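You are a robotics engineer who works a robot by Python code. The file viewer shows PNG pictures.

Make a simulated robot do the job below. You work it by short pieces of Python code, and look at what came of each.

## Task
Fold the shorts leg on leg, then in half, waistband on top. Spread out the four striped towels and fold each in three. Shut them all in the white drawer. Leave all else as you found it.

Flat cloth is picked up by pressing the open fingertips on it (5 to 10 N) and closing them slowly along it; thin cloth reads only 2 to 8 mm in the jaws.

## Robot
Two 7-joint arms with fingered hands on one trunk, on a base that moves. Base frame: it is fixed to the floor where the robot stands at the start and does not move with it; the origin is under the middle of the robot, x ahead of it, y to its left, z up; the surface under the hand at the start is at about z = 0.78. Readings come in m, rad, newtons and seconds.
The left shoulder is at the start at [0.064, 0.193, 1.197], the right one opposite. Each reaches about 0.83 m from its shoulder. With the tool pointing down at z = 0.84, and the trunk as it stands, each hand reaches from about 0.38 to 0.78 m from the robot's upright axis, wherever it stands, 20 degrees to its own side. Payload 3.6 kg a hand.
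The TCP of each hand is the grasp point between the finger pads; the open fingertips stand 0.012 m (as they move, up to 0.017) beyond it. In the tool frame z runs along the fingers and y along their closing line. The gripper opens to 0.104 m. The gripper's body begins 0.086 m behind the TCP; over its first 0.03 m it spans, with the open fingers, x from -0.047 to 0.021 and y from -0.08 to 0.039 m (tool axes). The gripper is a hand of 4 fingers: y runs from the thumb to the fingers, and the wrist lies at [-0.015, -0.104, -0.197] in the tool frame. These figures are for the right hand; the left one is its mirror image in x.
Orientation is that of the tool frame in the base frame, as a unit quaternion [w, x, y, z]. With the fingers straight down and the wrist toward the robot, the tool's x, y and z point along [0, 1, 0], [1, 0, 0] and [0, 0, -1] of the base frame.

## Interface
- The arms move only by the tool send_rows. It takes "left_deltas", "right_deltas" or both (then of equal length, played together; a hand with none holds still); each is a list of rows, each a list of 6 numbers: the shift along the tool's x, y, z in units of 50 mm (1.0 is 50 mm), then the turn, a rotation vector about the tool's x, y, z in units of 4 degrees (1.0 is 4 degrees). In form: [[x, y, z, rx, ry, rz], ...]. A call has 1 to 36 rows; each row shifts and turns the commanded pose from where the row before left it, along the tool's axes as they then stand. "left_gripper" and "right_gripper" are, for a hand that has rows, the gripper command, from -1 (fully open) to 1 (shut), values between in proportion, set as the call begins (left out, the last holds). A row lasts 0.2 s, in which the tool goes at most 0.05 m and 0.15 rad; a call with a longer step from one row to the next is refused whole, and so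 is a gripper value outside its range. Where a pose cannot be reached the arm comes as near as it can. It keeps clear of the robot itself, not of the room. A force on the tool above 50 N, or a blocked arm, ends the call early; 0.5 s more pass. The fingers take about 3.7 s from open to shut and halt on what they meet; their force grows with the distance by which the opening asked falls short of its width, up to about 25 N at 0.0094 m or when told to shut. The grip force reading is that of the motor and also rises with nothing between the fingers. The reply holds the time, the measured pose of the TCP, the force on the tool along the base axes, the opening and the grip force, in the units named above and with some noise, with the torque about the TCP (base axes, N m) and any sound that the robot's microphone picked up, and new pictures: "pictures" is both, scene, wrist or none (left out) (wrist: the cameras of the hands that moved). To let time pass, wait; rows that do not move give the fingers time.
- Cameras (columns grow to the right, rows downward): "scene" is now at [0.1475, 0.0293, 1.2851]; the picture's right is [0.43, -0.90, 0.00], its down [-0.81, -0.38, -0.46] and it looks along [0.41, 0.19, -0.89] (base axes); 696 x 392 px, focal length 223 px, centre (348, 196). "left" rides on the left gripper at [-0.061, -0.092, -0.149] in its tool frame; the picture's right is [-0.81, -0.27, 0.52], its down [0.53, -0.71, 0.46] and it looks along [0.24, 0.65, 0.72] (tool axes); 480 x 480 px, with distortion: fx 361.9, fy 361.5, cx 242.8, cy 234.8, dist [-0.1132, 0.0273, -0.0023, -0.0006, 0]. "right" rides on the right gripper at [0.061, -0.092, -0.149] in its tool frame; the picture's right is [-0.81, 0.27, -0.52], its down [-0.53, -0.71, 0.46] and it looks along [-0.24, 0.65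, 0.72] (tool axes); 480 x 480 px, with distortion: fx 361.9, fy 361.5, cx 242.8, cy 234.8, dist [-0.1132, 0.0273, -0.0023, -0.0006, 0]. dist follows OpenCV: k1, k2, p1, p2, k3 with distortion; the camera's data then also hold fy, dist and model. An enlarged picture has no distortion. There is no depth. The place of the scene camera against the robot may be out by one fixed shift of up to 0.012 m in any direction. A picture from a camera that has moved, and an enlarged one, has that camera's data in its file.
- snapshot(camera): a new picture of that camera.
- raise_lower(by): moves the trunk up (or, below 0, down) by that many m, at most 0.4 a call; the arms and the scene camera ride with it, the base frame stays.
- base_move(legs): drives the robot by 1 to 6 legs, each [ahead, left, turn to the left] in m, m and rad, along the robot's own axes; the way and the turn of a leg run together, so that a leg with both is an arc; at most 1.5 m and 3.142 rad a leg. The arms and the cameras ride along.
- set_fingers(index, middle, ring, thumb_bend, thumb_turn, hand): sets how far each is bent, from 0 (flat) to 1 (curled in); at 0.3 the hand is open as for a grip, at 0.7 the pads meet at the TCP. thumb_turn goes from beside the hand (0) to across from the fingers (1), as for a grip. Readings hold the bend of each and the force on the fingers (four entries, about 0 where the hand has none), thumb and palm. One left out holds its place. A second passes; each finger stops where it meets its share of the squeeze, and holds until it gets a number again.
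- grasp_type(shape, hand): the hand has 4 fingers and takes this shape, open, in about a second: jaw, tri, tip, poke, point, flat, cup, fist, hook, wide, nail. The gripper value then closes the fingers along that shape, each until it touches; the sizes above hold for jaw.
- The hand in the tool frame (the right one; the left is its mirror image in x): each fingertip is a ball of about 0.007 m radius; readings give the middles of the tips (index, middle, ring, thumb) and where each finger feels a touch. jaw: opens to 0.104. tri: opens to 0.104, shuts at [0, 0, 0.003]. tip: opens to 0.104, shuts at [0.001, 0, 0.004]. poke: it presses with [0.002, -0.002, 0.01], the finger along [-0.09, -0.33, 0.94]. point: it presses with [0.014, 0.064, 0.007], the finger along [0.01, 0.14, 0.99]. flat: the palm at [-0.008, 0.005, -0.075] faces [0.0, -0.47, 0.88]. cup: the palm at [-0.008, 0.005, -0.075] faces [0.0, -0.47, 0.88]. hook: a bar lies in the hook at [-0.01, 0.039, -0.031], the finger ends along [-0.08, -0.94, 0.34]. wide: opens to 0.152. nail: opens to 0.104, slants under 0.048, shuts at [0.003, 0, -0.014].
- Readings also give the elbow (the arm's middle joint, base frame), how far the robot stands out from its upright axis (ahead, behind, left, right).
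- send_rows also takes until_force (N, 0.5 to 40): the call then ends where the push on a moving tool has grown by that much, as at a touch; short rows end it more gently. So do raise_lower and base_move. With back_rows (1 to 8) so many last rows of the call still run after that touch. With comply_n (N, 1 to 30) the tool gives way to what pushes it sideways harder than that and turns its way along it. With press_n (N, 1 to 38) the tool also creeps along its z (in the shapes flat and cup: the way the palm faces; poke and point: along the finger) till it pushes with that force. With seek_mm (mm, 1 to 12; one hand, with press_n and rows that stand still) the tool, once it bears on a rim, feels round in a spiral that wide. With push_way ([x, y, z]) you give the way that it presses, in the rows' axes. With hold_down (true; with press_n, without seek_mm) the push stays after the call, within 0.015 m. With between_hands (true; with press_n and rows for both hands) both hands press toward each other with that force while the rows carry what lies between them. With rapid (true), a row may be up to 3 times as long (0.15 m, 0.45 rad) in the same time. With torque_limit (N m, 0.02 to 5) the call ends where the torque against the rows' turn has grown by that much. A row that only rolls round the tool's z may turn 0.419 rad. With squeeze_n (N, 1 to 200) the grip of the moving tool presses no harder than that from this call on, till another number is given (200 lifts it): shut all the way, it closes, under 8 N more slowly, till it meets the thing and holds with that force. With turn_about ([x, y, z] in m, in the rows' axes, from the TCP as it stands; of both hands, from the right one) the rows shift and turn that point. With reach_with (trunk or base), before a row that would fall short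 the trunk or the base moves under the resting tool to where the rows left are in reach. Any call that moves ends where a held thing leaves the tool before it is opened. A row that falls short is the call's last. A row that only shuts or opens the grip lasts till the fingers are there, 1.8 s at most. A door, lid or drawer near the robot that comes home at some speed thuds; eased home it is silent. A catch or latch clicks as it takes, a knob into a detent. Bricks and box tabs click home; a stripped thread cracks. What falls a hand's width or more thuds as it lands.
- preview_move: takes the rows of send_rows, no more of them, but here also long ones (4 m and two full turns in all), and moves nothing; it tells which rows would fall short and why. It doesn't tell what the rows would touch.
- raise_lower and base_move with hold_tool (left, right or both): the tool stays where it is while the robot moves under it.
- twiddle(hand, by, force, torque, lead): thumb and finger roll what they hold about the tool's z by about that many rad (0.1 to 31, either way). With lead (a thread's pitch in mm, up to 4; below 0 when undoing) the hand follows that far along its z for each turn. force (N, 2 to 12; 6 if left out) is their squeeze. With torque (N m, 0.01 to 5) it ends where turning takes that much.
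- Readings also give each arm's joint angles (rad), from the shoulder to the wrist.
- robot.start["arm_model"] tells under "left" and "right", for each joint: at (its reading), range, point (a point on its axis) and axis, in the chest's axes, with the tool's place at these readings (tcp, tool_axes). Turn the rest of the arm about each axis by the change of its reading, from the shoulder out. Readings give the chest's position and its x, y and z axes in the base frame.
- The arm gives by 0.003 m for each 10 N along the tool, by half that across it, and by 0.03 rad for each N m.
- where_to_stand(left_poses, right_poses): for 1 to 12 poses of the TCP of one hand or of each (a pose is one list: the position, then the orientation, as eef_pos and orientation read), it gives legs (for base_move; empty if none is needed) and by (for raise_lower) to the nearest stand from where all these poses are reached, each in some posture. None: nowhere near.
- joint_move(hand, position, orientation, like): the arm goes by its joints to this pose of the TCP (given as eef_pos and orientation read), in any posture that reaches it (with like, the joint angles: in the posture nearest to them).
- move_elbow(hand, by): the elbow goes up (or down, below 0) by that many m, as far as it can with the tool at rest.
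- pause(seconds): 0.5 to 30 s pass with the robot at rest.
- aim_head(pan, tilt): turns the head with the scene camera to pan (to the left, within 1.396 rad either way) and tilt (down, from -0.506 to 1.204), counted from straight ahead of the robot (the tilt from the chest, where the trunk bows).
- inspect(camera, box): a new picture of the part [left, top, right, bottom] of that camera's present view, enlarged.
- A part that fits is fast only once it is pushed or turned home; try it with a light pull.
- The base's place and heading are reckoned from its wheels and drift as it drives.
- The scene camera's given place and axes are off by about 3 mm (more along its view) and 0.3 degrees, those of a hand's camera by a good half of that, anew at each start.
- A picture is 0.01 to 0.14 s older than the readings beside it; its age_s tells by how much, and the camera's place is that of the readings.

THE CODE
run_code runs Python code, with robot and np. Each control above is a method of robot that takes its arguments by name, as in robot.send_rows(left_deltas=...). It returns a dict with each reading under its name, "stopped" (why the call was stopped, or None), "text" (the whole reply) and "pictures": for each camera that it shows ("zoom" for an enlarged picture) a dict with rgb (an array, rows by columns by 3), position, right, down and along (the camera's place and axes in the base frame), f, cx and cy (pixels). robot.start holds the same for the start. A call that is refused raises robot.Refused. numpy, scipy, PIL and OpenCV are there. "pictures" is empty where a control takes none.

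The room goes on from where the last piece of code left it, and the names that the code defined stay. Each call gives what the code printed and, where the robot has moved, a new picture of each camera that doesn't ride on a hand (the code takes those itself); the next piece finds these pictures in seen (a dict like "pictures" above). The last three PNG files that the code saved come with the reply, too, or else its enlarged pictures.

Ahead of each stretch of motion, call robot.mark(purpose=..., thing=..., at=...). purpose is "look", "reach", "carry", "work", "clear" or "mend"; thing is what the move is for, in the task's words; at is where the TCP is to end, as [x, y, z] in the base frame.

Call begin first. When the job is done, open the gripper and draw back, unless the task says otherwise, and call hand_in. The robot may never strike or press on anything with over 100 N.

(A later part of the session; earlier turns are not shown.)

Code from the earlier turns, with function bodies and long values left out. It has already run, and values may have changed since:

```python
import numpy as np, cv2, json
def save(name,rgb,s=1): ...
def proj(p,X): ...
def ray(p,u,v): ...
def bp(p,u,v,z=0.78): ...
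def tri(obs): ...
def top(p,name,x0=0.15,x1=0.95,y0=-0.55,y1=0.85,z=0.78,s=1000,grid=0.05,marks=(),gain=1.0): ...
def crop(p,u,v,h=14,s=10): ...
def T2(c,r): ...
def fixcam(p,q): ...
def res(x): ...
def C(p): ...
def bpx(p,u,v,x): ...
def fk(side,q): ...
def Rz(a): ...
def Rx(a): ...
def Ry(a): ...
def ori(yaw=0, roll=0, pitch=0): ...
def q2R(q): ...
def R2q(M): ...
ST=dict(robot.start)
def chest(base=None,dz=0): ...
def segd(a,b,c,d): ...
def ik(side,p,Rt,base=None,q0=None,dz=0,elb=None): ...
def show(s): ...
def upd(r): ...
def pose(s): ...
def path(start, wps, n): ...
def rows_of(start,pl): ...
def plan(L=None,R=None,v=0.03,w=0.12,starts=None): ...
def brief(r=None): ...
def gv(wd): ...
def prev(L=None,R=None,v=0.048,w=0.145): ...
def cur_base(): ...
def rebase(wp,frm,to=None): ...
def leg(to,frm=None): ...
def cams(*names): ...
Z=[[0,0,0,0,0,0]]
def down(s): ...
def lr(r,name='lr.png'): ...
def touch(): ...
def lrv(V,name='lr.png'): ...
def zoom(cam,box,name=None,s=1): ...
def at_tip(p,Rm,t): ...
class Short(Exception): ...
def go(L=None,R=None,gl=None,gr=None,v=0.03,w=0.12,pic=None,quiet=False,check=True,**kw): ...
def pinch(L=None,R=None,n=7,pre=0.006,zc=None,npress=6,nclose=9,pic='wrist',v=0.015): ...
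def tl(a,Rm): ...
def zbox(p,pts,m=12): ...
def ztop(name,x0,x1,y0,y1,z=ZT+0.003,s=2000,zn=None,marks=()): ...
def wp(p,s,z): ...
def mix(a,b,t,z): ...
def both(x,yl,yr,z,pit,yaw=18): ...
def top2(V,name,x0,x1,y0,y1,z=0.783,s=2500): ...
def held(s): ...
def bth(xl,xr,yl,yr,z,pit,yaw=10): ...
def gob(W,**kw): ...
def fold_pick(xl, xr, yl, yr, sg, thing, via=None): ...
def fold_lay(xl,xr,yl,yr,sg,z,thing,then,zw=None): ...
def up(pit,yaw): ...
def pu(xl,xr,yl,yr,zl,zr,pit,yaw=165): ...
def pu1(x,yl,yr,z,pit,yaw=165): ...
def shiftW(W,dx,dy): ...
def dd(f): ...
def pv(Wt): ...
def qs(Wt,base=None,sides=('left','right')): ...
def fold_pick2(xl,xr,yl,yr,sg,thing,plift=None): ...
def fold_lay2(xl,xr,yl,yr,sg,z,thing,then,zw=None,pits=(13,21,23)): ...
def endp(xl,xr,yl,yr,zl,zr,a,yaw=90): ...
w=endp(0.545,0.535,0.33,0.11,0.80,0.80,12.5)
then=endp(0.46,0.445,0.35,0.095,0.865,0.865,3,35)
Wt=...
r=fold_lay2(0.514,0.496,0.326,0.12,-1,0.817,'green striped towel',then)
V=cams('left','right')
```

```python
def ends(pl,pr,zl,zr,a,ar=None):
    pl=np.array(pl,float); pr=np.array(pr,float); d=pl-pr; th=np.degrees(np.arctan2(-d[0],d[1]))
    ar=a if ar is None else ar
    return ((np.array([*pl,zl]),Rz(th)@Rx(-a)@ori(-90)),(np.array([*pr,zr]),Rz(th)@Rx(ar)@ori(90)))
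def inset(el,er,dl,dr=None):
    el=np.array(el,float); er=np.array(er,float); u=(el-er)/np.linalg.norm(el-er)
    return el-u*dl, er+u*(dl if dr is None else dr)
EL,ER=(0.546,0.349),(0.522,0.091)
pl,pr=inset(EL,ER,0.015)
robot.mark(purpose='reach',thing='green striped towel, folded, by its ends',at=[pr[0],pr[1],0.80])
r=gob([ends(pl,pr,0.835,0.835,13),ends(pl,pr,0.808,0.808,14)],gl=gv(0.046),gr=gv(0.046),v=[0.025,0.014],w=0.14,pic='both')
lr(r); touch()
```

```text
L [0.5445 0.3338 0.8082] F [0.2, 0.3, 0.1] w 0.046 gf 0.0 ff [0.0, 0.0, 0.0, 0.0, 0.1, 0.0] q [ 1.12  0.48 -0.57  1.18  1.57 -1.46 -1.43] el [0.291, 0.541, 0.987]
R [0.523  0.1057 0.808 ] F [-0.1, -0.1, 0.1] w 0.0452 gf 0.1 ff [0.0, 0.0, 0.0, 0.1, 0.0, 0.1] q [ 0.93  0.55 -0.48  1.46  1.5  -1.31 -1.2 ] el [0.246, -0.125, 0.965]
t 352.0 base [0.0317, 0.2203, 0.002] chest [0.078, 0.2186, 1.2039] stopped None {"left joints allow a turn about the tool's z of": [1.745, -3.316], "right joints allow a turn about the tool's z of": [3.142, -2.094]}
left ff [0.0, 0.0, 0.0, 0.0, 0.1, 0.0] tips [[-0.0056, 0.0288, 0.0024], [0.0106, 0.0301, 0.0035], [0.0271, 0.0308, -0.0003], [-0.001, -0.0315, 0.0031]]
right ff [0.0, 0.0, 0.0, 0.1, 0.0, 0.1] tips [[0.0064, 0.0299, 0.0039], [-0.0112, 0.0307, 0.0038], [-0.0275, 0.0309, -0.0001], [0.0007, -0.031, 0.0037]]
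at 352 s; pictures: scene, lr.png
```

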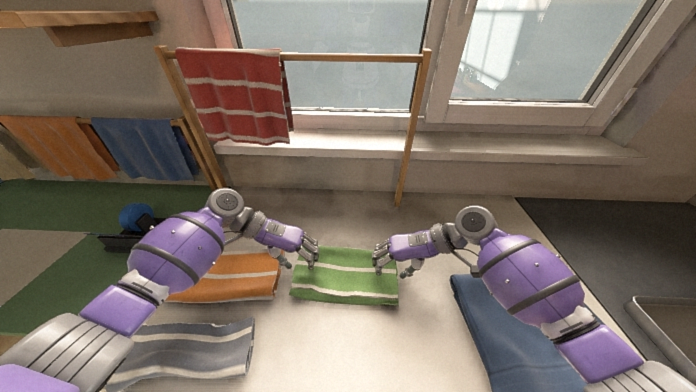

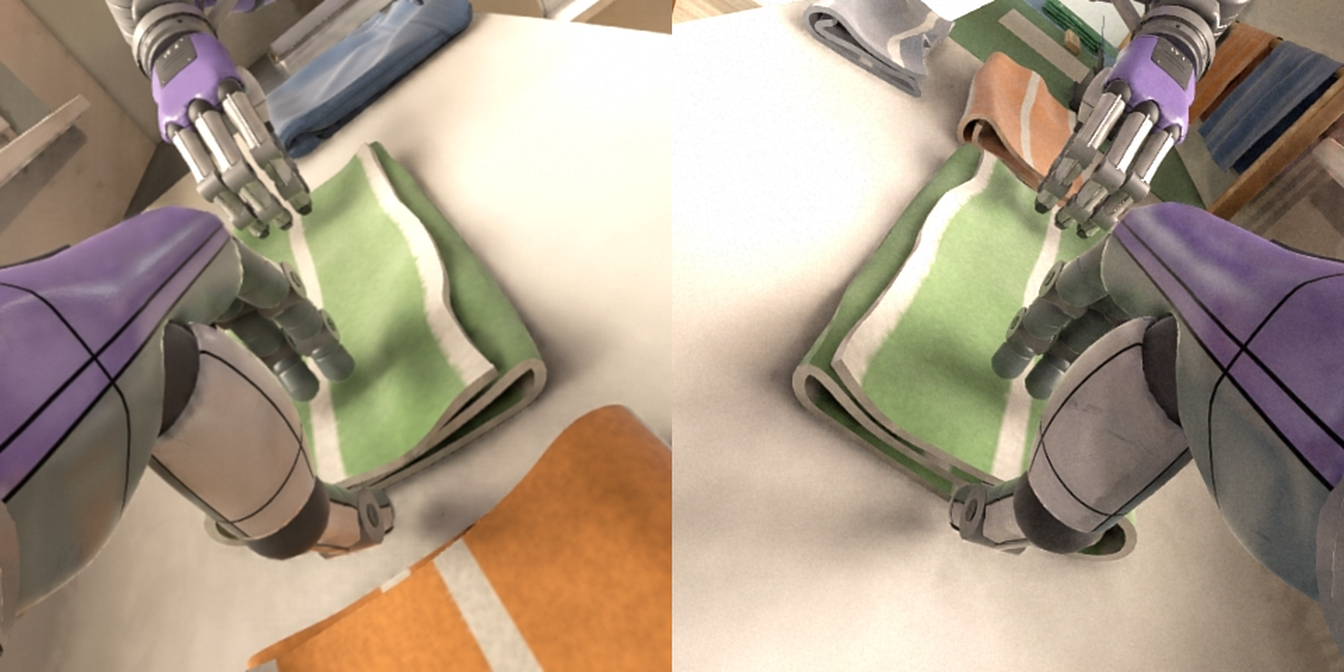

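```python
V=cams('left','right')
print('L edge',np.round([bp(V['left'],440/1.4,464/1.4,0.78),bp(V['left'],395/1.4,487/1.4,0.78)],4).tolist())
print('R edge',np.round([bp(V['right'],(900-672)/1.4,474/1.4,0.78),bp(V['right'],(945-672)/1.4,499/1.4,0.78)],4).tolist())
def tips(s):
    p,R=pose(s); return np.round([p+R@np.array(t) for t in ST[s+'_fingertips']],4)
print(tips('left').tolist()); print(tips('right').tolist())
```

```text
L edge [[0.5266, 0.3478, 0.78], [0.5458, 0.3455, 0.78]]
R edge [[0.4988, 0.0903, 0.78], [0.5178, 0.0882, 0.78]]
[[0.5363, 0.3059, 0.8128], [0.5523, 0.3029, 0.812], [0.5687, 0.3016, 0.8158], [0.5462, 0.3636, 0.7976]]
[[0.5193, 0.1361, 0.8115], [0.5369, 0.1353, 0.8118], [0.5531, 0.133, 0.8156], [0.5197, 0.0767, 0.7969]]
at 352 s; pictures: none, as the robot has not moved
```

```python
from scipy.spatial.transform import Rotation as Rot
def scoop_rows(side,d=0.011,da=8,n=5,still=3):
    p,R=pose(side); yh=R[:,1].copy(); yh[2]=0; yh/=np.linalg.norm(yh)
    ax=np.cross(yh,[0,0,1.0])      # turning about this lifts the finger side
    rows=[]; Rc=R.copy()
    for i in range(n):
        sh=Rc.T@(yh*d/n); rv=Rc.T@ax*np.radians(da/n)
        rows.append([*(sh/0.05),*(np.degrees(rv)/4)]); Rc=Rc@Rot.from_rotvec(rv).as_matrix()
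    return [[float(x) for x in r] for r in rows]+Z*still
pl,pr=inset(EL,ER,0.019,0.015)
r=gob([ends(pl,pr,0.802,0.802,14)],v=0.006,quiet=True)
r=upd(robot.send_rows(left_deltas=Z*5,right_deltas=Z*5,press_n=6)); brief(r); touch()
print(tips('left').tolist()); print(tips('right').tolist())
print(np.round(scoop_rows('left')[0],3),np.round(scoop_rows('right')[0],3))
```

```text
L [0.5447 0.3294 0.8005] F [0.1, 1.5, 7.3] w 0.0456 gf 0.0 ff [0.1, 0.0, 0.1, 0.0, 7.2, 0.0] q [ 1.11  0.46 -0.58  1.16  1.56 -1.44 -1.45] el [0.291, 0.536, 0.985]
R [0.5232 0.1065 0.8003] F [-0.6, -1.8, 7.1] w 0.0452 gf 0.1 ff [0.1, 0.0, 0.0, 0.0, 6.9, 0.0] q [ 0.93  0.54 -0.49  1.44  1.49 -1.3  -1.22] el [0.247, -0.122, 0.964]
t 354.3 base [0.0317, 0.2203, 0.002] chest [0.077, 0.2185, 1.204] stopped None {'left_mean force': [0.25, 1.32, 5.16], 'left_touch': [None, None, None, [-0.0039, -0.0341, 0.012]], 'right_mean force': [-0.11, -1.41, 5.12], 'right_touch': [None, None, None, [0.0037, -0.0334, 0.0122]], "left joints allow a turn about the tool's z of": [1.745, -3.491], "right joints allow a turn about the tool's z of": [3.142, -2.094]}
left ff [0.1, 0.0, 0.1, 0.0, 7.2, 0.0] tips [[-0.0061, 0.0302, 0.0042], [0.0106, 0.0301, 0.0035], [0.0271, 0.0308, -0.0003], [-0.0001, -0.0302, 0.0025]]
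right ff [0.1, 0.0, 0.0, 0.0, 6.9, 0.0] tips [[0.0064, 0.0299, 0.0039], [-0.0112, 0.0307, 0.0038], [-0.0275, 0.0309, -0.0001], [0.0007, -0.031, 0.0037]]
[[0.5358, 0.2998, 0.8037], [0.5525, 0.2985, 0.8044], [0.5689, 0.2972, 0.8083], [0.5473, 0.358, 0.7908]]
[[0.5195, 0.1369, 0.8036], [0.5371, 0.1361, 0.8039], [0.5533, 0.1339, 0.8077], [0.5199, 0.0774, 0.7894]]
[-0.     0.043  0.011 -0.4    0.    -0.001] [ 0.     0.043  0.01  -0.4   -0.     0.   ]
at 354 s; pictures: scene
```

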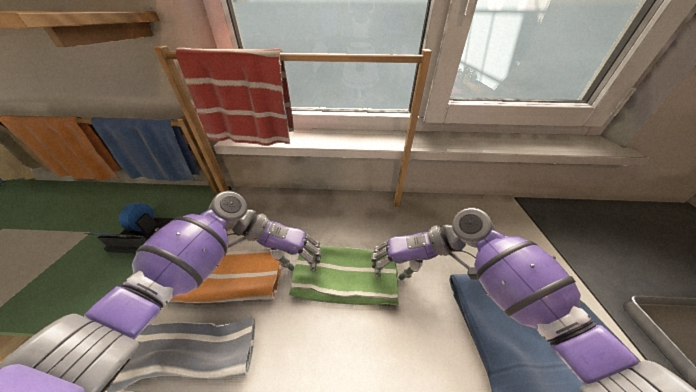

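```python
za=zoom('left',[170,220,400,400],'z1.png')
zb=zoom('right',[80,220,310,400],'z2.png')
print(ST['left_wrist_force'],ST['left_finger forces'])
```

```text
[0.1, 1.5, 7.3] [0.1, 0.0, 0.1, 0.0, 7.2, 0.0]
at 354 s; pictures: z1.png, z2.png
```

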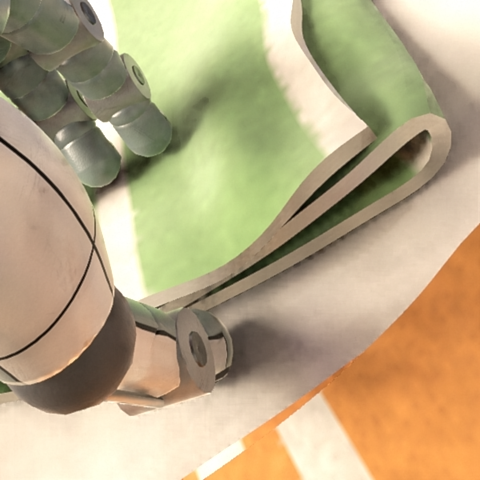

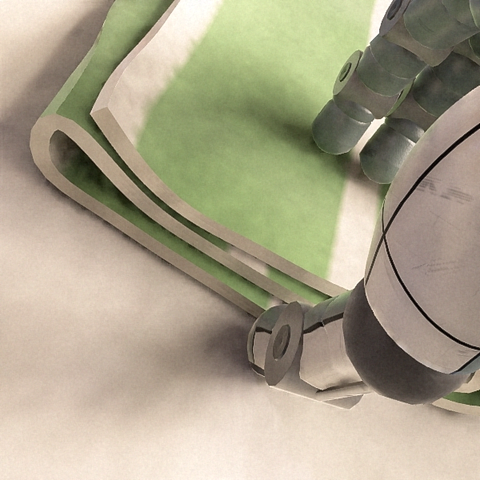

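```python
tipdown=[[0,0,0.016,0.4,0,0]]*2+Z*1
r=upd(robot.send_rows(left_deltas=tipdown,right_deltas=tipdown,press_n=6)); brief(r)
r=upd(robot.send_rows(left_deltas=scoop_rows('left',0.010,6),right_deltas=scoop_rows('right',0.010,6),left_gripper=1,right_gripper=1,press_n=6,pictures='wrist')); brief(r); touch()
lr(r)
```

```text
L [0.5447 0.3284 0.799 ] F [-0.9, -0.3, 5.4] w 0.046 gf 0.1 ff [0.0, 0.1, 0.1, 0.0, 4.7, 0.0] q [ 1.12  0.47 -0.6   1.2   1.52 -1.43 -1.4 ] el [0.292, 0.537, 0.985]
R [0.5232 0.1071 0.7985] F [-0.5, 0.2, 3.4] w 0.0452 gf 0.0 ff [0.0, 0.1, 0.0, 0.1, 2.4, 0.1] q [ 0.95  0.54 -0.52  1.45  1.44 -1.3  -1.17] el [0.25, -0.122, 0.965]
t 355.4 base [0.0317, 0.2203, 0.002] chest [0.0773, 0.2186, 1.2039] stopped None {'left_touch': [None, None, None, [-0.0042, -0.0347, 0.0123]], 'right_touch': [None, None, None, [0.0045, -0.035, 0.0127]], "left joints allow a turn about the tool's z of": [1.745, -3.491], "right joints allow a turn about the tool's z of": [3.142, -2.269]}
L [0.5435 0.3171 0.7986] F [-0.7, -3.9, 5.8] w 0.004 gf 25.4 ff [0.1, 0.2, 0.0, 0.0, 0.0, 0.1] q [ 1.1   0.44 -0.56  1.13  1.6  -1.43 -1.48] el [0.29, 0.53, 0.98]
R [0.5255 0.1202 0.7985] F [1.1, 3.9, 5.9] w 0.0044 gf 24.8 ff [0.1, 0.0, 0.0, 0.1, 0.0, 0.1] q [ 0.92  0.51 -0.48  1.4   1.52 -1.28 -1.27] el [0.246, -0.114, 0.958]
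t 357.5 base [0.0317, 0.2204, 0.002] chest [0.0774, 0.2189, 1.204] stopped None {'left_mean force': [-0.04, -1.74, 4.8], 'right_mean force': [0.38, 2.09, 5.09], "left joints allow a turn about the tool's z of": [1.571, -3.491], "right joints allow a turn about the tool's z of": [3.142, -2.094]}
left ff [0.1, 0.2, 0.0, 0.0, 0.0, 0.1] tips [[-0.0052, 0.0119, 0.0056], [0.0112, 0.0105, 0.0046], [0.0277, 0.0041, 0.0007], [0.0002, -0.0117, 0.0033]]
right ff [0.1, 0.0, 0.0, 0.1, 0.0, 0.1] tips [[0.009, 0.0076, 0.0038], [-0.0108, 0.0103, 0.0056], [-0.0279, 0.0049, 0.0011], [0.0, -0.0144, 0.0028]]
at 358 s; pictures: scene, lr.png
```

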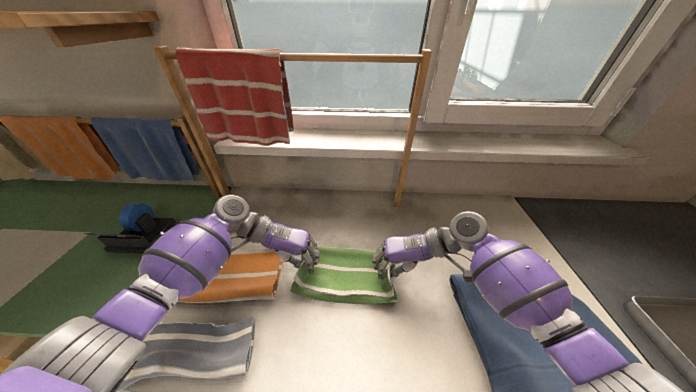

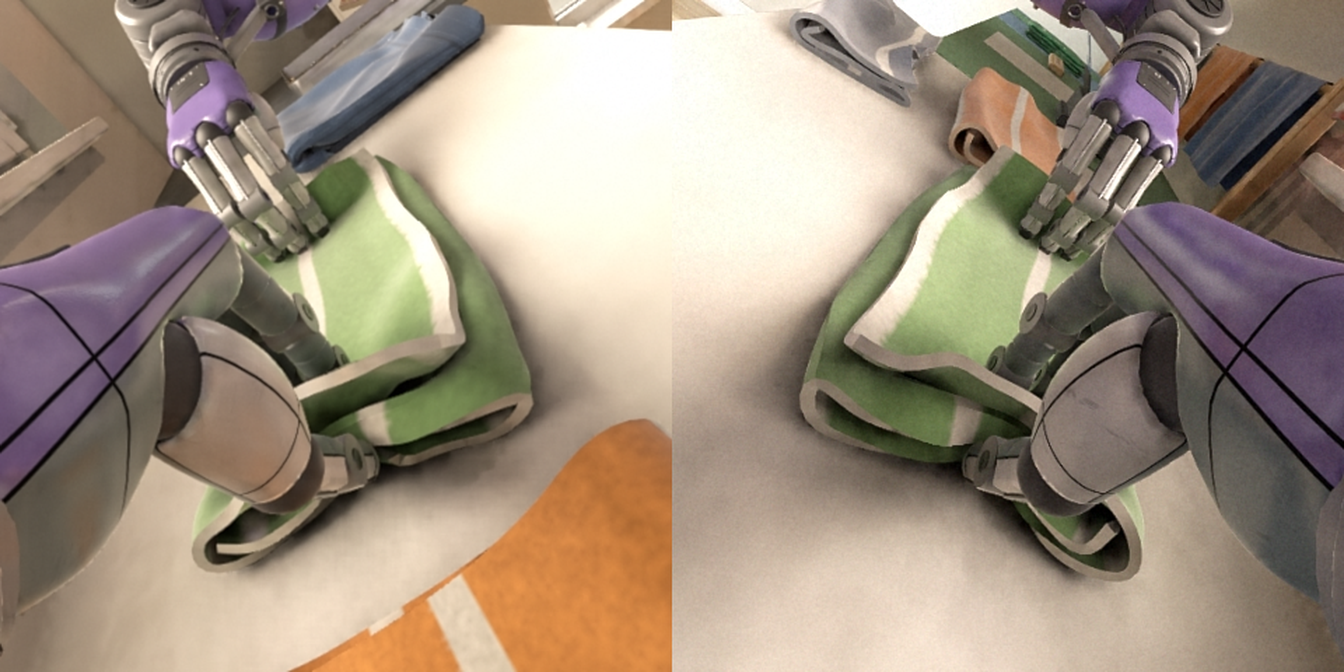

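```python
robot.mark(purpose='carry',thing='green striped towel, folded, onto the orange one',at=[0.53,0.42,0.82])
pl,pr=pose('left')[0][:2],pose('right')[0][:2]
pl2,pr2=inset(pl,pr,-0.002)
r=gob([ends(pl,pr,0.812,0.812,19),ends(pl2,pr2,0.845,0.845,26)],v=[0.007,0.012],pic='both'); touch(); lr(r)
ztop('t.png',0.35,0.75,0.02,0.70,z=0.81,s=1500)
```

```text
L [0.5432 0.3184 0.8419] F [-0.3, -3.3, -0.3] w 0.0016 gf 25.4 ff [0.0, 0.0, 0.1, 0.0, 0.1, 0.0] q [ 1.1   0.45 -0.48  1.15  1.71 -1.51 -1.47] el [0.29, 0.536, 0.983]
R [0.5238 0.1171 0.8409] F [0.3, 3.7, -0.5] w 0.0 gf 24.5 ff [0.0, 0.1, 0.0, 0.0, 0.0, 0.0] q [ 0.9   0.53 -0.38  1.45  1.66 -1.32 -1.27] el [0.24, -0.122, 0.959]
t 359.7 base [0.0317, 0.2203, 0.002] chest [0.0781, 0.2185, 1.2039] stopped None {"left joints allow a turn about the tool's z of": [1.571, -2.793], "right joints allow a turn about the tool's z of": [2.793, -2.094]}
  OFF right [-0.0015 -0.0011 -0.0041] 0.6
left ff [0.0, 0.0, 0.1, 0.0, 0.1, 0.0] tips [[-0.0083, 0.0088, 0.0046], [0.0112, 0.0073, 0.0038], [0.0283, -0.0002, -0.0004], [-0.0006, -0.0078, 0.0016]]
right ff [0.0, 0.1, 0.0, 0.0, 0.0, 0.0] tips [[0.0084, 0.0083, 0.0044], [-0.0105, 0.0092, 0.0048], [-0.028, 0.0022, -0.0005], [0.001, -0.013, 0.0028]]
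at 360 s; pictures: scene, lr.png, t.png
```

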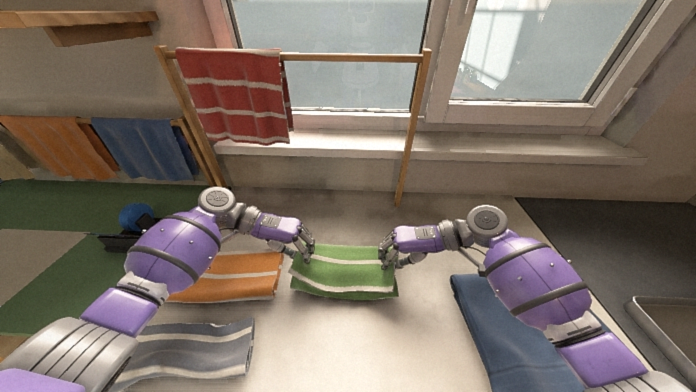

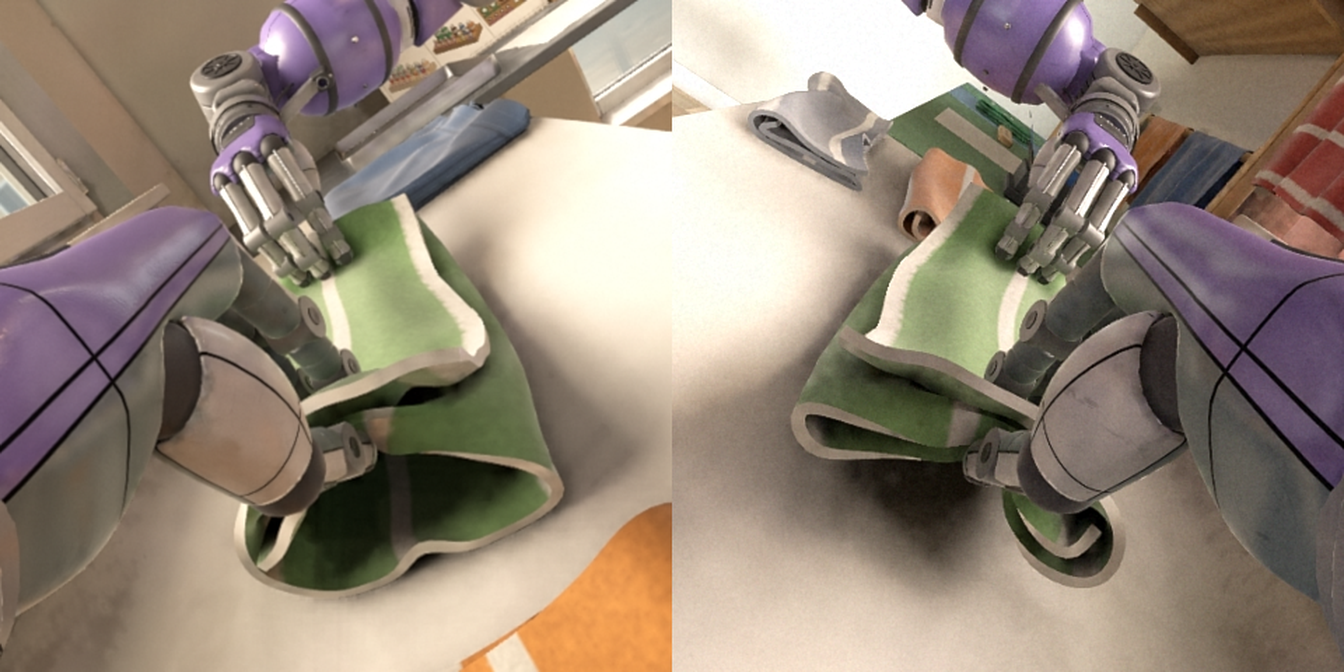

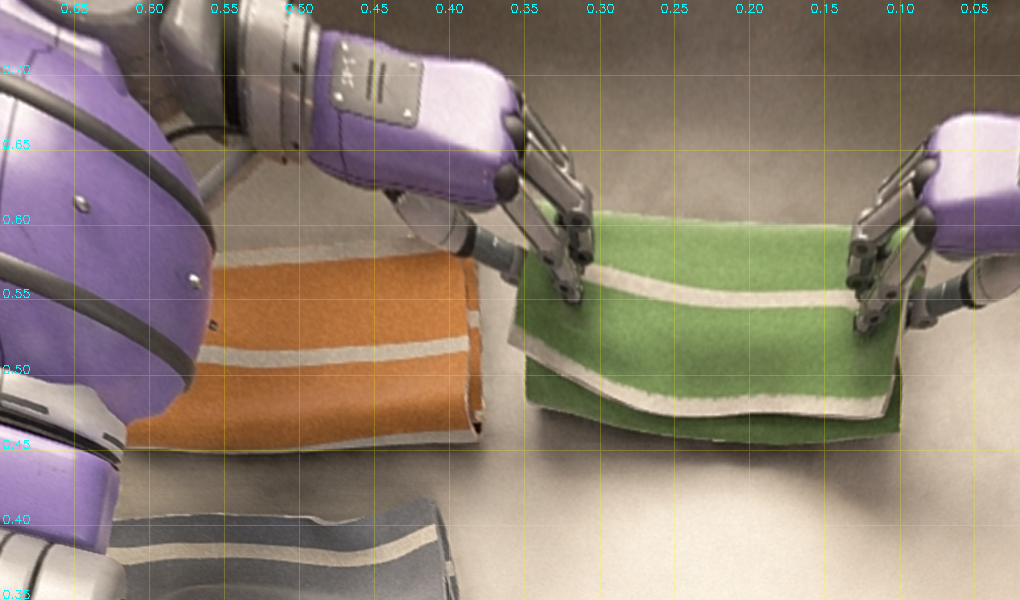

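```python
pl,pr=pose('left')[0][:2],pose('right')[0][:2]
c=(pl+pr)/2; sep=np.linalg.norm(pl-pr)-0.004; print(c,sep)
def pair(c,th,sep):
    u=np.array([-np.sin(np.radians(th)),np.cos(np.radians(th))]); c=np.array(c,float)
    return c+u*sep/2,c-u*sep/2
r=gob([ends(*pair((0.532,0.222),-1,sep),0.89,0.89,28)],v=0.014)
r=upd(robot.base_move(legs=[leg((0.032,0.51,0))])); brief(r); touch()
V=cams('left','right'); lrv(V)
ztop('t.png',0.25,0.75,0.25,0.80,z=0.795,s=1500)
```

```text
[0.5335 0.2177] 0.19823266303938147
L [0.5338 0.3224 0.8893] F [0.2, -1.0, -0.1] w 0.0016 gf 24.9 ff [0.0, 0.0, 0.0, 0.1, 0.0, 0.0] q [ 1.03  0.53 -0.4   1.38  1.76 -1.46 -1.3 ] el [0.269, 0.558, 0.979]
R [0.5309 0.1219 0.8908] F [0.1, 1.3, -0.1] w 0.0 gf 25.2 ff [0.0, 0.1, 0.0, 0.0, 0.0, 0.0] q [ 0.99  0.52 -0.37  1.45  1.72 -1.42 -1.24] el [0.262, -0.12, 0.973]
t 361.6 base [0.0317, 0.2203, 0.002] chest [0.078, 0.2185, 1.2039] stopped None {"left joints allow a turn about the tool's z of": [1.92, -3.84], "right joints allow a turn about the tool's z of": [3.665, -2.094]}
L [0.5353 0.6067 0.8894] F [-0.1, -1.2, 0.0] w 0.0016 gf 25.2 ff [0.1, 0.0, 0.0, 0.0, 0.0, 0.0] q [ 1.03  0.52 -0.4   1.38  1.76 -1.46 -1.3 ] el [0.272, 0.844, 0.979]
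R [0.5312 0.4063 0.8907] F [0.1, 1.4, -0.3] w 0.0 gf 25.0 ff [0.0, 0.0, 0.1, 0.1, 0.0, 0.0] q [ 0.99  0.52 -0.37  1.45  1.72 -1.42 -1.24] el [0.26, 0.166, 0.973]
t 369.0 base [0.0316, 0.5043, -0.008] chest [0.0789, 0.5056, 1.2039] stopped None {}
left ff [0.1, 0.0, 0.0, 0.0, 0.0, 0.0] tips [[-0.0079, 0.0085, 0.0044], [0.0112, 0.0073, 0.0038], [0.0281, -0.0005, 0.0001], [-0.0006, -0.0078, 0.0016]]
right ff [0.0, 0.0, 0.1, 0.1, 0.0, 0.0] tips [[0.0069, 0.0077, 0.0055], [-0.0107, 0.0068, 0.0043], [-0.0276, -0.0011, -0.001], [0.0014, -0.0127, 0.0039]]
at 369 s; pictures: scene, lr.png, t.png
```

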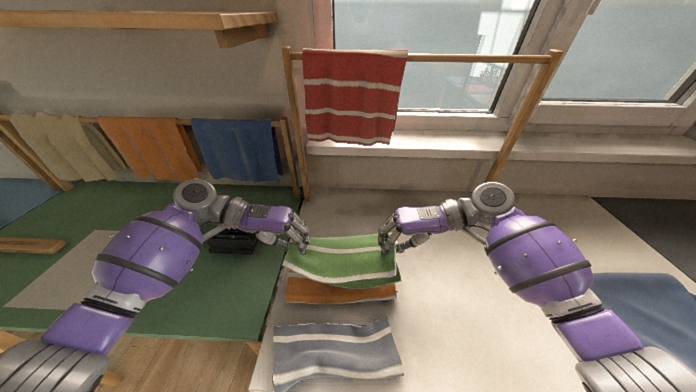

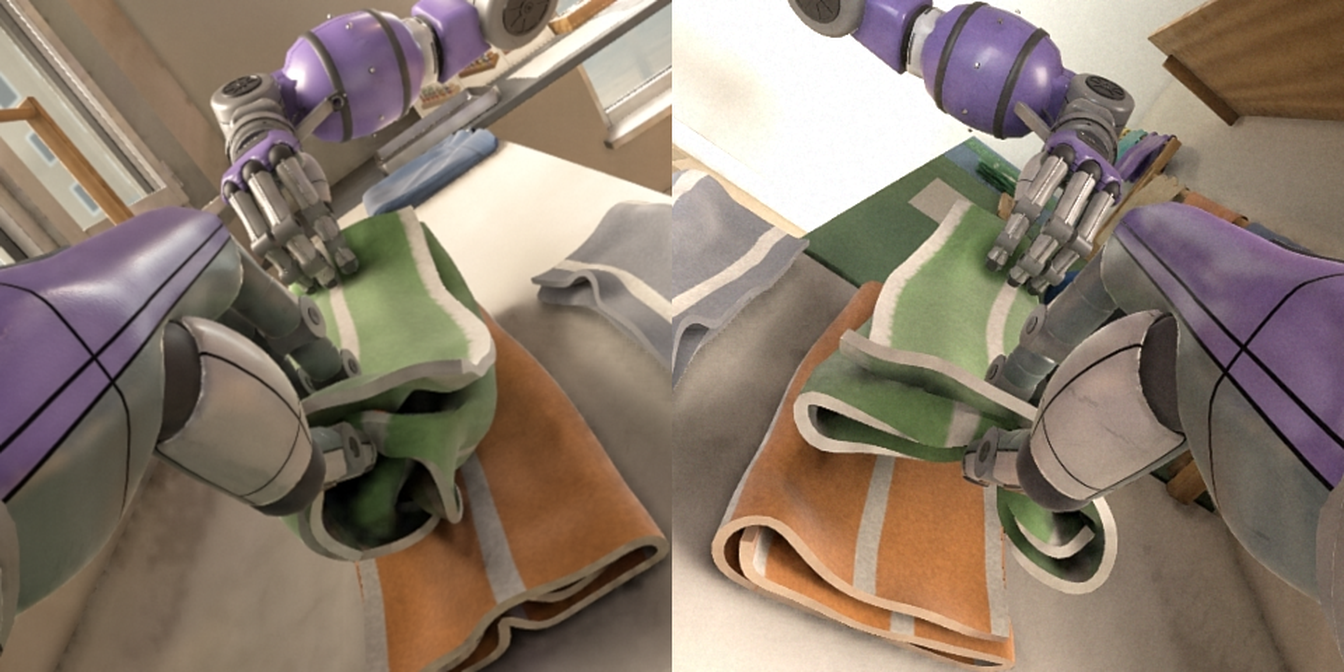

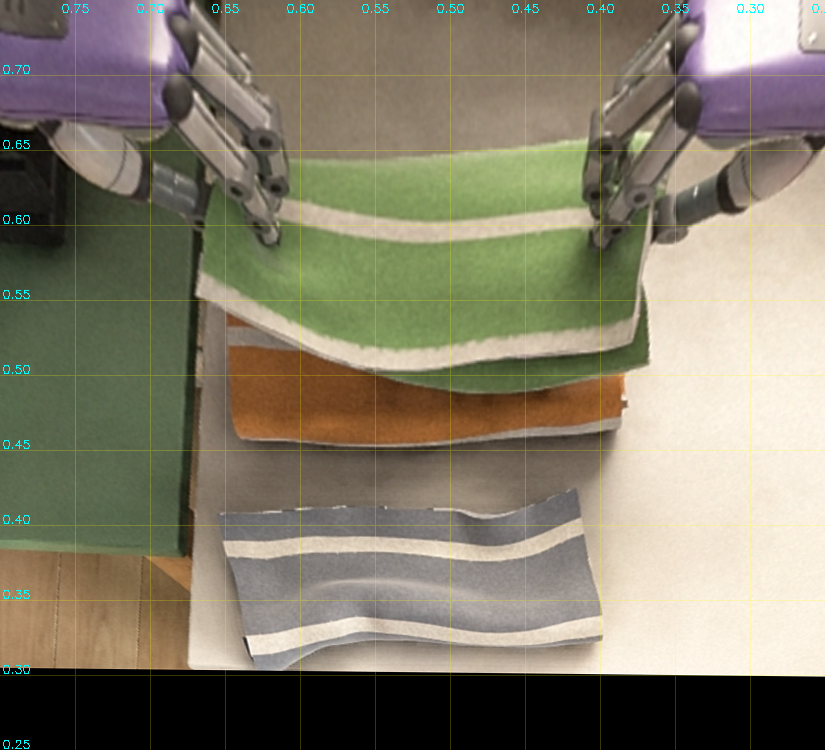

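```python
za=zoom('left',[170,220,400,430],'z1.png')
zb=zoom('scene',[260,215,420,315],'z2.png')
print('orange L end',np.round([bp(V['left'],668/1.4,547/1.4,0.79),bp(V['left'],505/1.4,622/1.4,0.795)],3).tolist())
print('orange R end',np.round([bp(V['right'],(714-672)/1.4,555/1.4,0.795),bp(V['right'],(1012-672)/1.4,660/1.4,0.787)],3).tolist())
print(np.round(bp(V['left'],358/1.4,562/1.4,0.795),3))
```

```text
orange L end [[0.463, 0.635, 0.79], [0.529, 0.636, 0.795]]
orange R end [[0.468, 0.383, 0.795], [0.61, 0.397, 0.787]]
[0.595 0.571 0.795]
at 369 s; pictures: z1.png, z2.png
```

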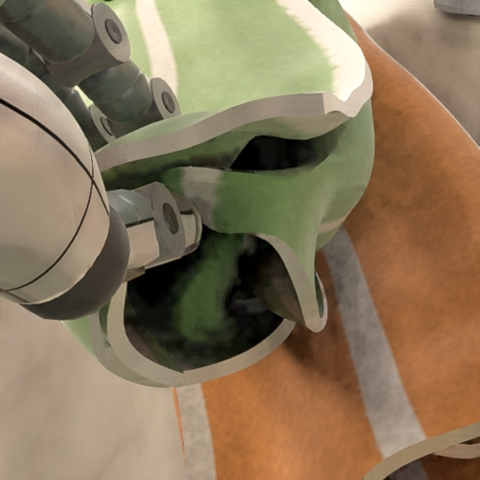

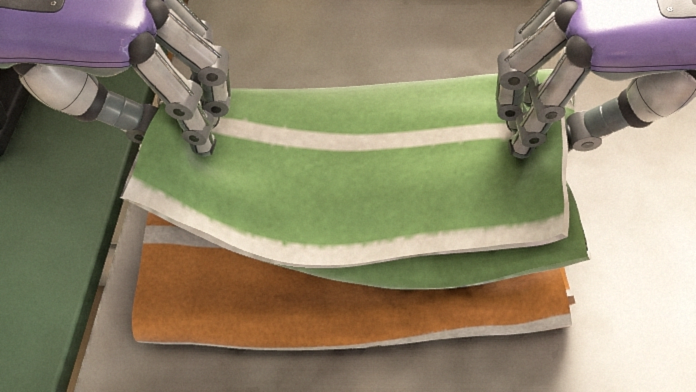

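```python
W1=[ends((0.515,0.613),(0.528,0.415),0.866,0.862,26),ends((0.531,0.613),(0.536,0.415),0.838,0.838,22),ends((0.540,0.614),(0.541,0.414),0.818,0.818,18)]
r=gob(W1,v=[0.012,0.008,0.006],pic='both'); lr(r); touch()
zb=zoom('scene',[260,215,420,315],'z2.png')
```

```text
L [0.5396 0.6133 0.8191] F [-1.0, -3.4, 2.9] w 0.0012 gf 25.0 ff [0.0, 0.0, 0.0, 0.0, 0.0, 0.0] q [ 1.02  0.5  -0.48  1.3   1.59 -1.39 -1.34] el [0.271, 0.835, 0.973]
R [0.5409 0.4156 0.8184] F [-0.6, 3.6, 1.1] w 0.0 gf 24.7 ff [0.0, 0.1, 0.0, 0.1, 0.1, 0.1] q [ 1.04  0.45 -0.5   1.28  1.56 -1.4  -1.34] el [0.276, 0.189, 0.971]
t 371.7 base [0.0316, 0.5043, -0.008] chest [0.0784, 0.5059, 1.204] stopped None {"left joints allow a turn about the tool's z of": [1.92, -3.142], "right joints allow a turn about the tool's z of": [3.142, -1.92]}
left ff [0.0, 0.0, 0.0, 0.0, 0.0, 0.0] tips [[-0.0079, 0.0085, 0.0044], [0.0112, 0.0073, 0.0038], [0.0281, -0.0005, 0.0001], [-0.0006, -0.0078, 0.0016]]
right ff [0.0, 0.1, 0.0, 0.1, 0.1, 0.1] tips [[0.0072, 0.0076, 0.0051], [-0.0107, 0.0068, 0.0043], [-0.0276, -0.0011, -0.001], [0.0023, -0.0137, 0.0038]]
at 372 s; pictures: scene, lr.png, z2.png
```

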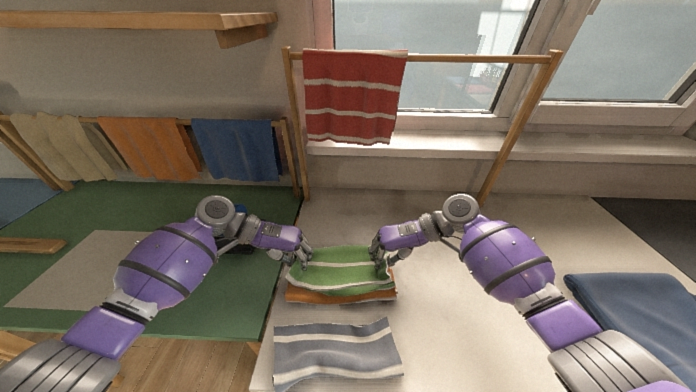

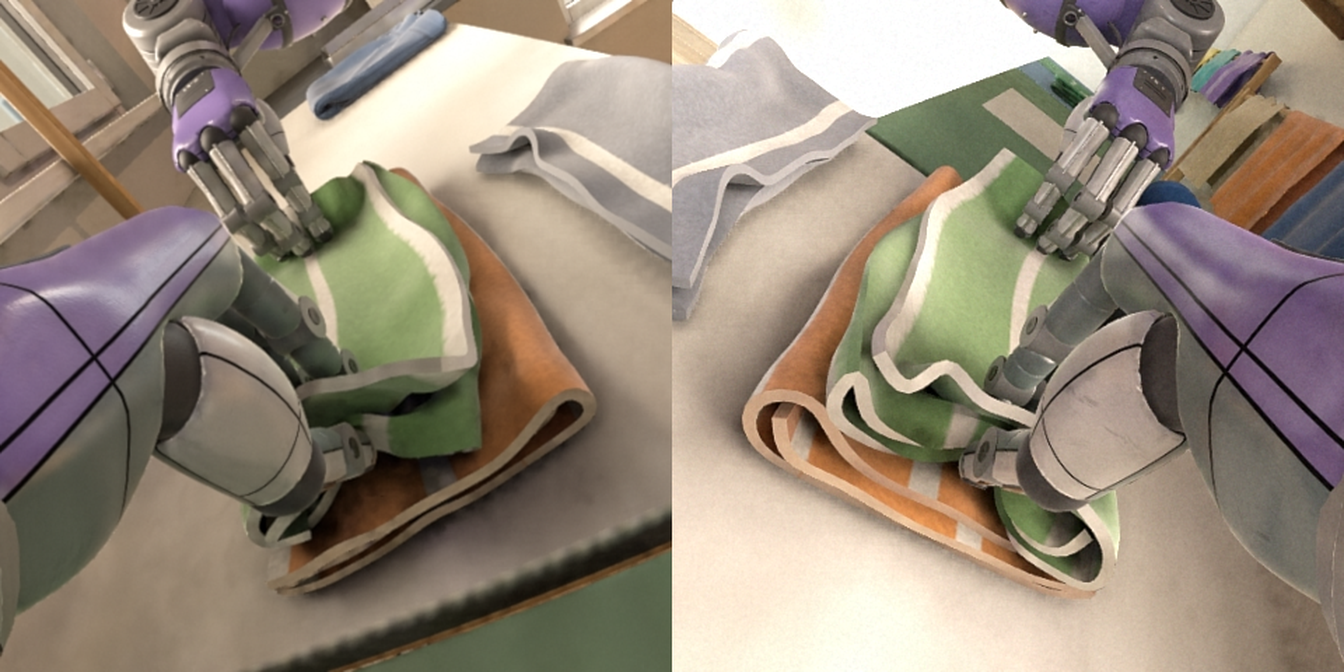

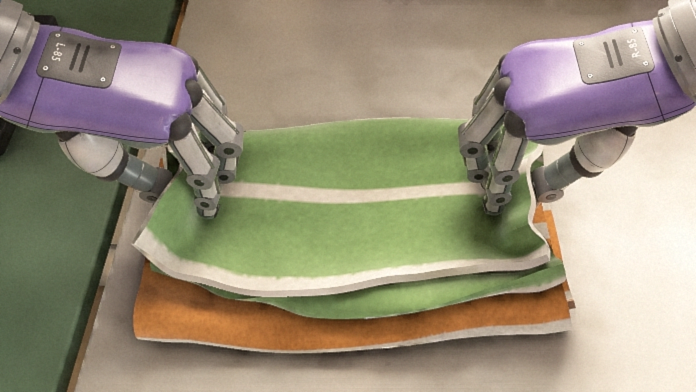

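```python
za=zoom('left',[160,240,380,420],'z1.png')
zc=zoom('right',[100,90,260,230],'z3.png')
zb=zoom('scene',[275,245,355,310],'z2.png')
```

```text
at 372 s; pictures: z1.png, z3.png, z2.png
```

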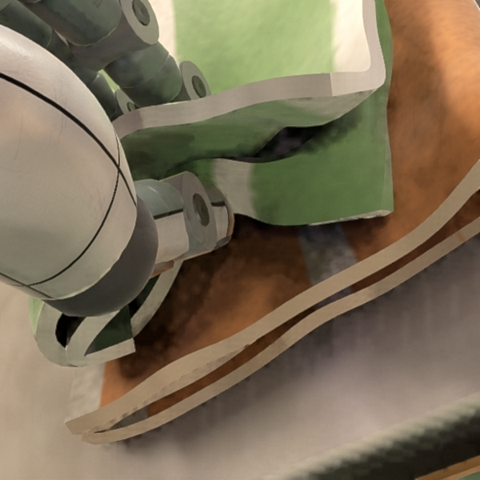

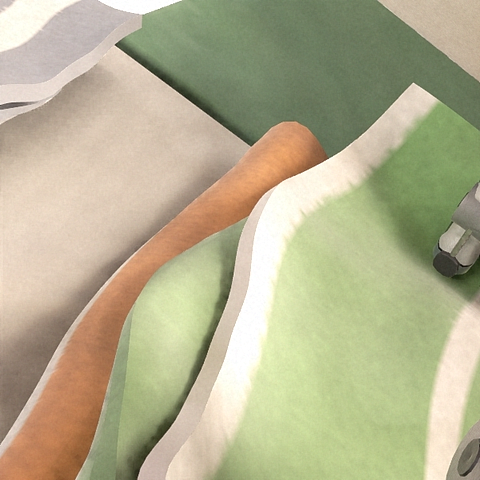

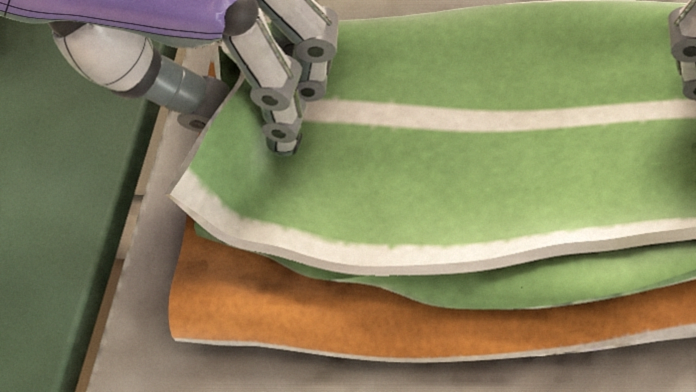

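```python
W1=[ends((0.548,0.613),(0.543,0.416),0.832,0.822,20),ends((0.568,0.612),(0.548,0.416),0.826,0.819,19)]
r=gob(W1,v=[0.007,0.006],pic='both'); lr(r)
zb=zoom('scene',[260,215,420,315],'z2.png')
```

```text
L [0.5672 0.612  0.8258] F [-0.8, -2.5, 0.6] w 0.0012 gf 25.1 ff [0.1, 0.0, 0.0, 0.0, 0.1, 0.1] q [ 1.18  0.42 -0.52  1.03  1.61 -1.51 -1.51] el [0.312, 0.81, 0.996]
R [0.5476 0.4154 0.819 ] F [-0.6, 2.8, 0.8] w 0.0 gf 24.9 ff [0.0, 0.0, 0.1, 0.1, 0.0, 0.0] q [ 0.99  0.46 -0.47  1.34  1.53 -1.31 -1.26] el [0.264, 0.185, 0.9641]
t 373.6 base [0.0316, 0.5043, -0.008] chest [0.0785, 0.5058, 1.2039] stopped None {"left joints allow a turn about the tool's z of": [0.698, -2.967], "right joints allow a turn about the tool's z of": [3.142, -2.094]}
at 374 s; pictures: scene, lr.png, z2.png
```

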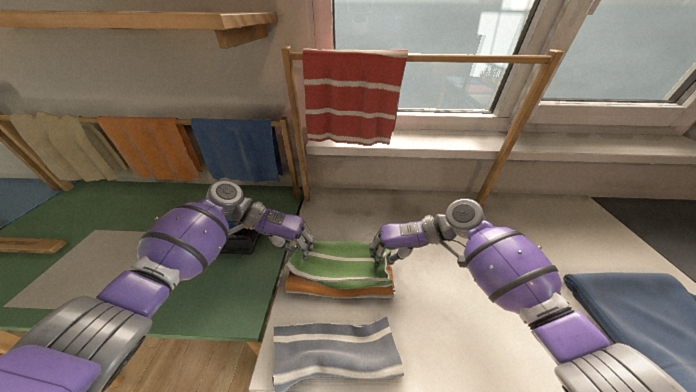

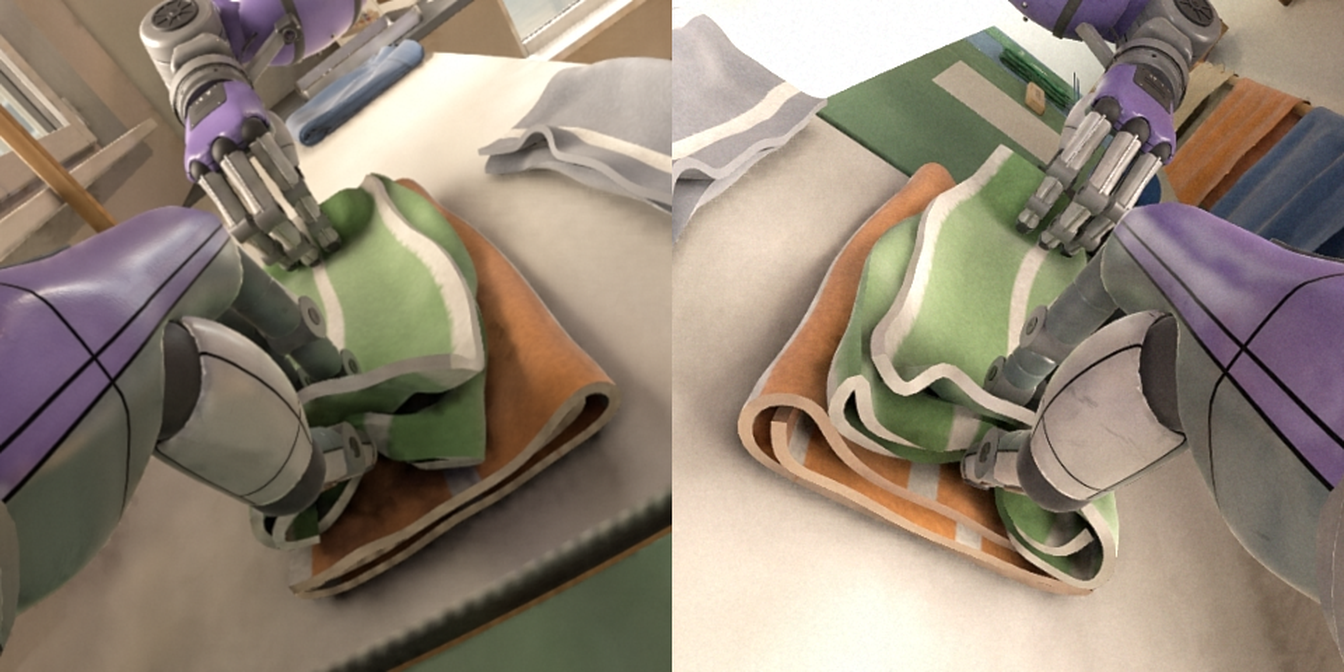

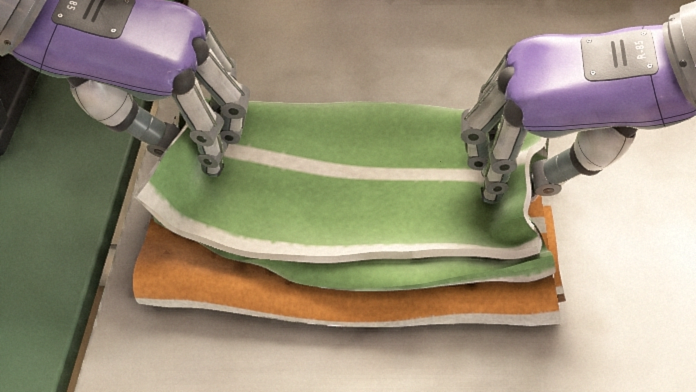

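```python
robot.mark(purpose='clear',thing='green striped towel, let go',at=[0.55,0.37,0.88])
pl,pr=pose('left')[0][:2],pose('right')[0][:2]
W1=[ends(*inset(pl,pr,-0.011),0.826,0.821,15),ends(*inset(pl,pr,-0.04),0.826,0.822,6),ends(*inset(pl,pr,-0.048),0.875,0.875,6)]
r=gob(W1,gl=gv(0.032),gr=gv(0.032),v=[0.0022,0.008,0.018],pic='both'); lr(r)
zb=zoom('scene',[260,215,420,315],'z2.png')
```

```text
L [0.5731 0.6605 0.8747] F [0.1, 0.3, 0.0] w 0.0328 gf 0.0 ff [0.1, 0.0, 0.0, 0.0, 0.0, 0.0] q [ 1.27  0.52 -0.56  1.21  1.5  -1.6  -1.31] el [0.319, 0.839, 1.024]
R [0.5435 0.3673 0.8753] F [0.1, -0.1, 0.0] w 0.032 gf 0.1 ff [0.0, 0.1, 0.0, 0.0, 0.0, 0.0] q [ 1.1   0.59 -0.51  1.52  1.43 -1.46 -1.  ] el [0.278, 0.151, 0.998]
t 376.7 base [0.0316, 0.5043, -0.008] chest [0.0788, 0.5058, 1.2039] stopped None {"left joints allow a turn about the tool's z of": [1.745, -2.618], "right joints allow a turn about the tool's z of": [2.269, -2.269]}
at 377 s; pictures: scene, lr.png, z2.png
```

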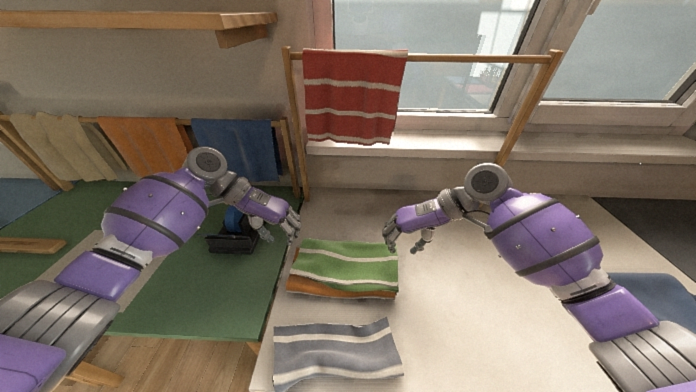

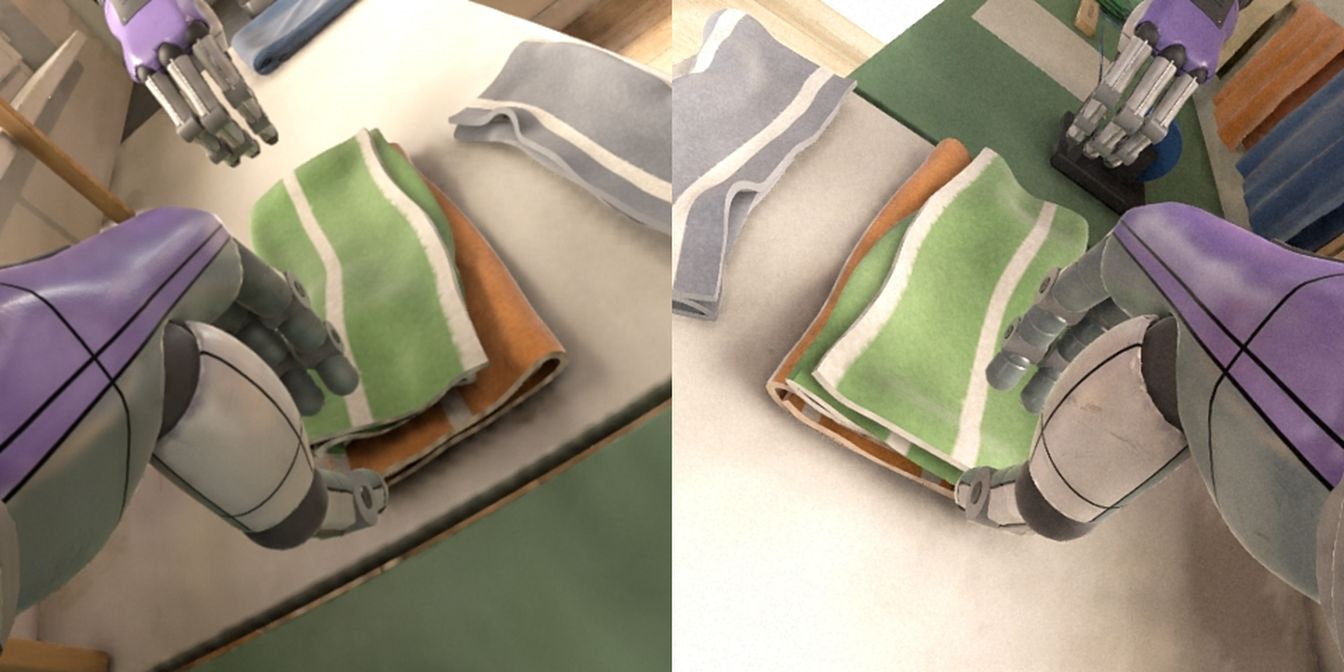

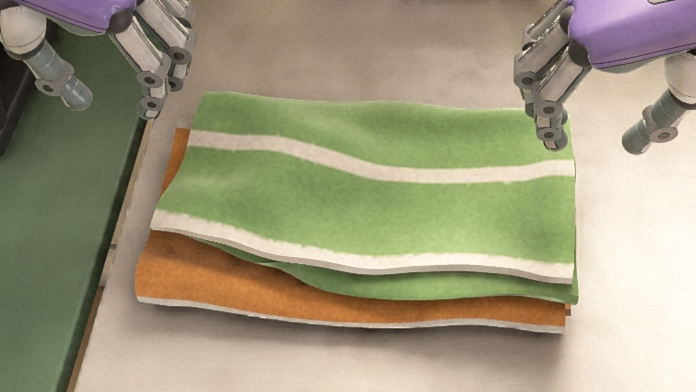

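```python
zs=zoom('scene',[280,95,420,175],'z1.png')
for c in ['left','right']: pass
print(np.round(proj(zs,(0.805,0.377,1.007)),1))
```

```text
[[542.1 244.9]]
at 377 s; pictures: z1.png
```

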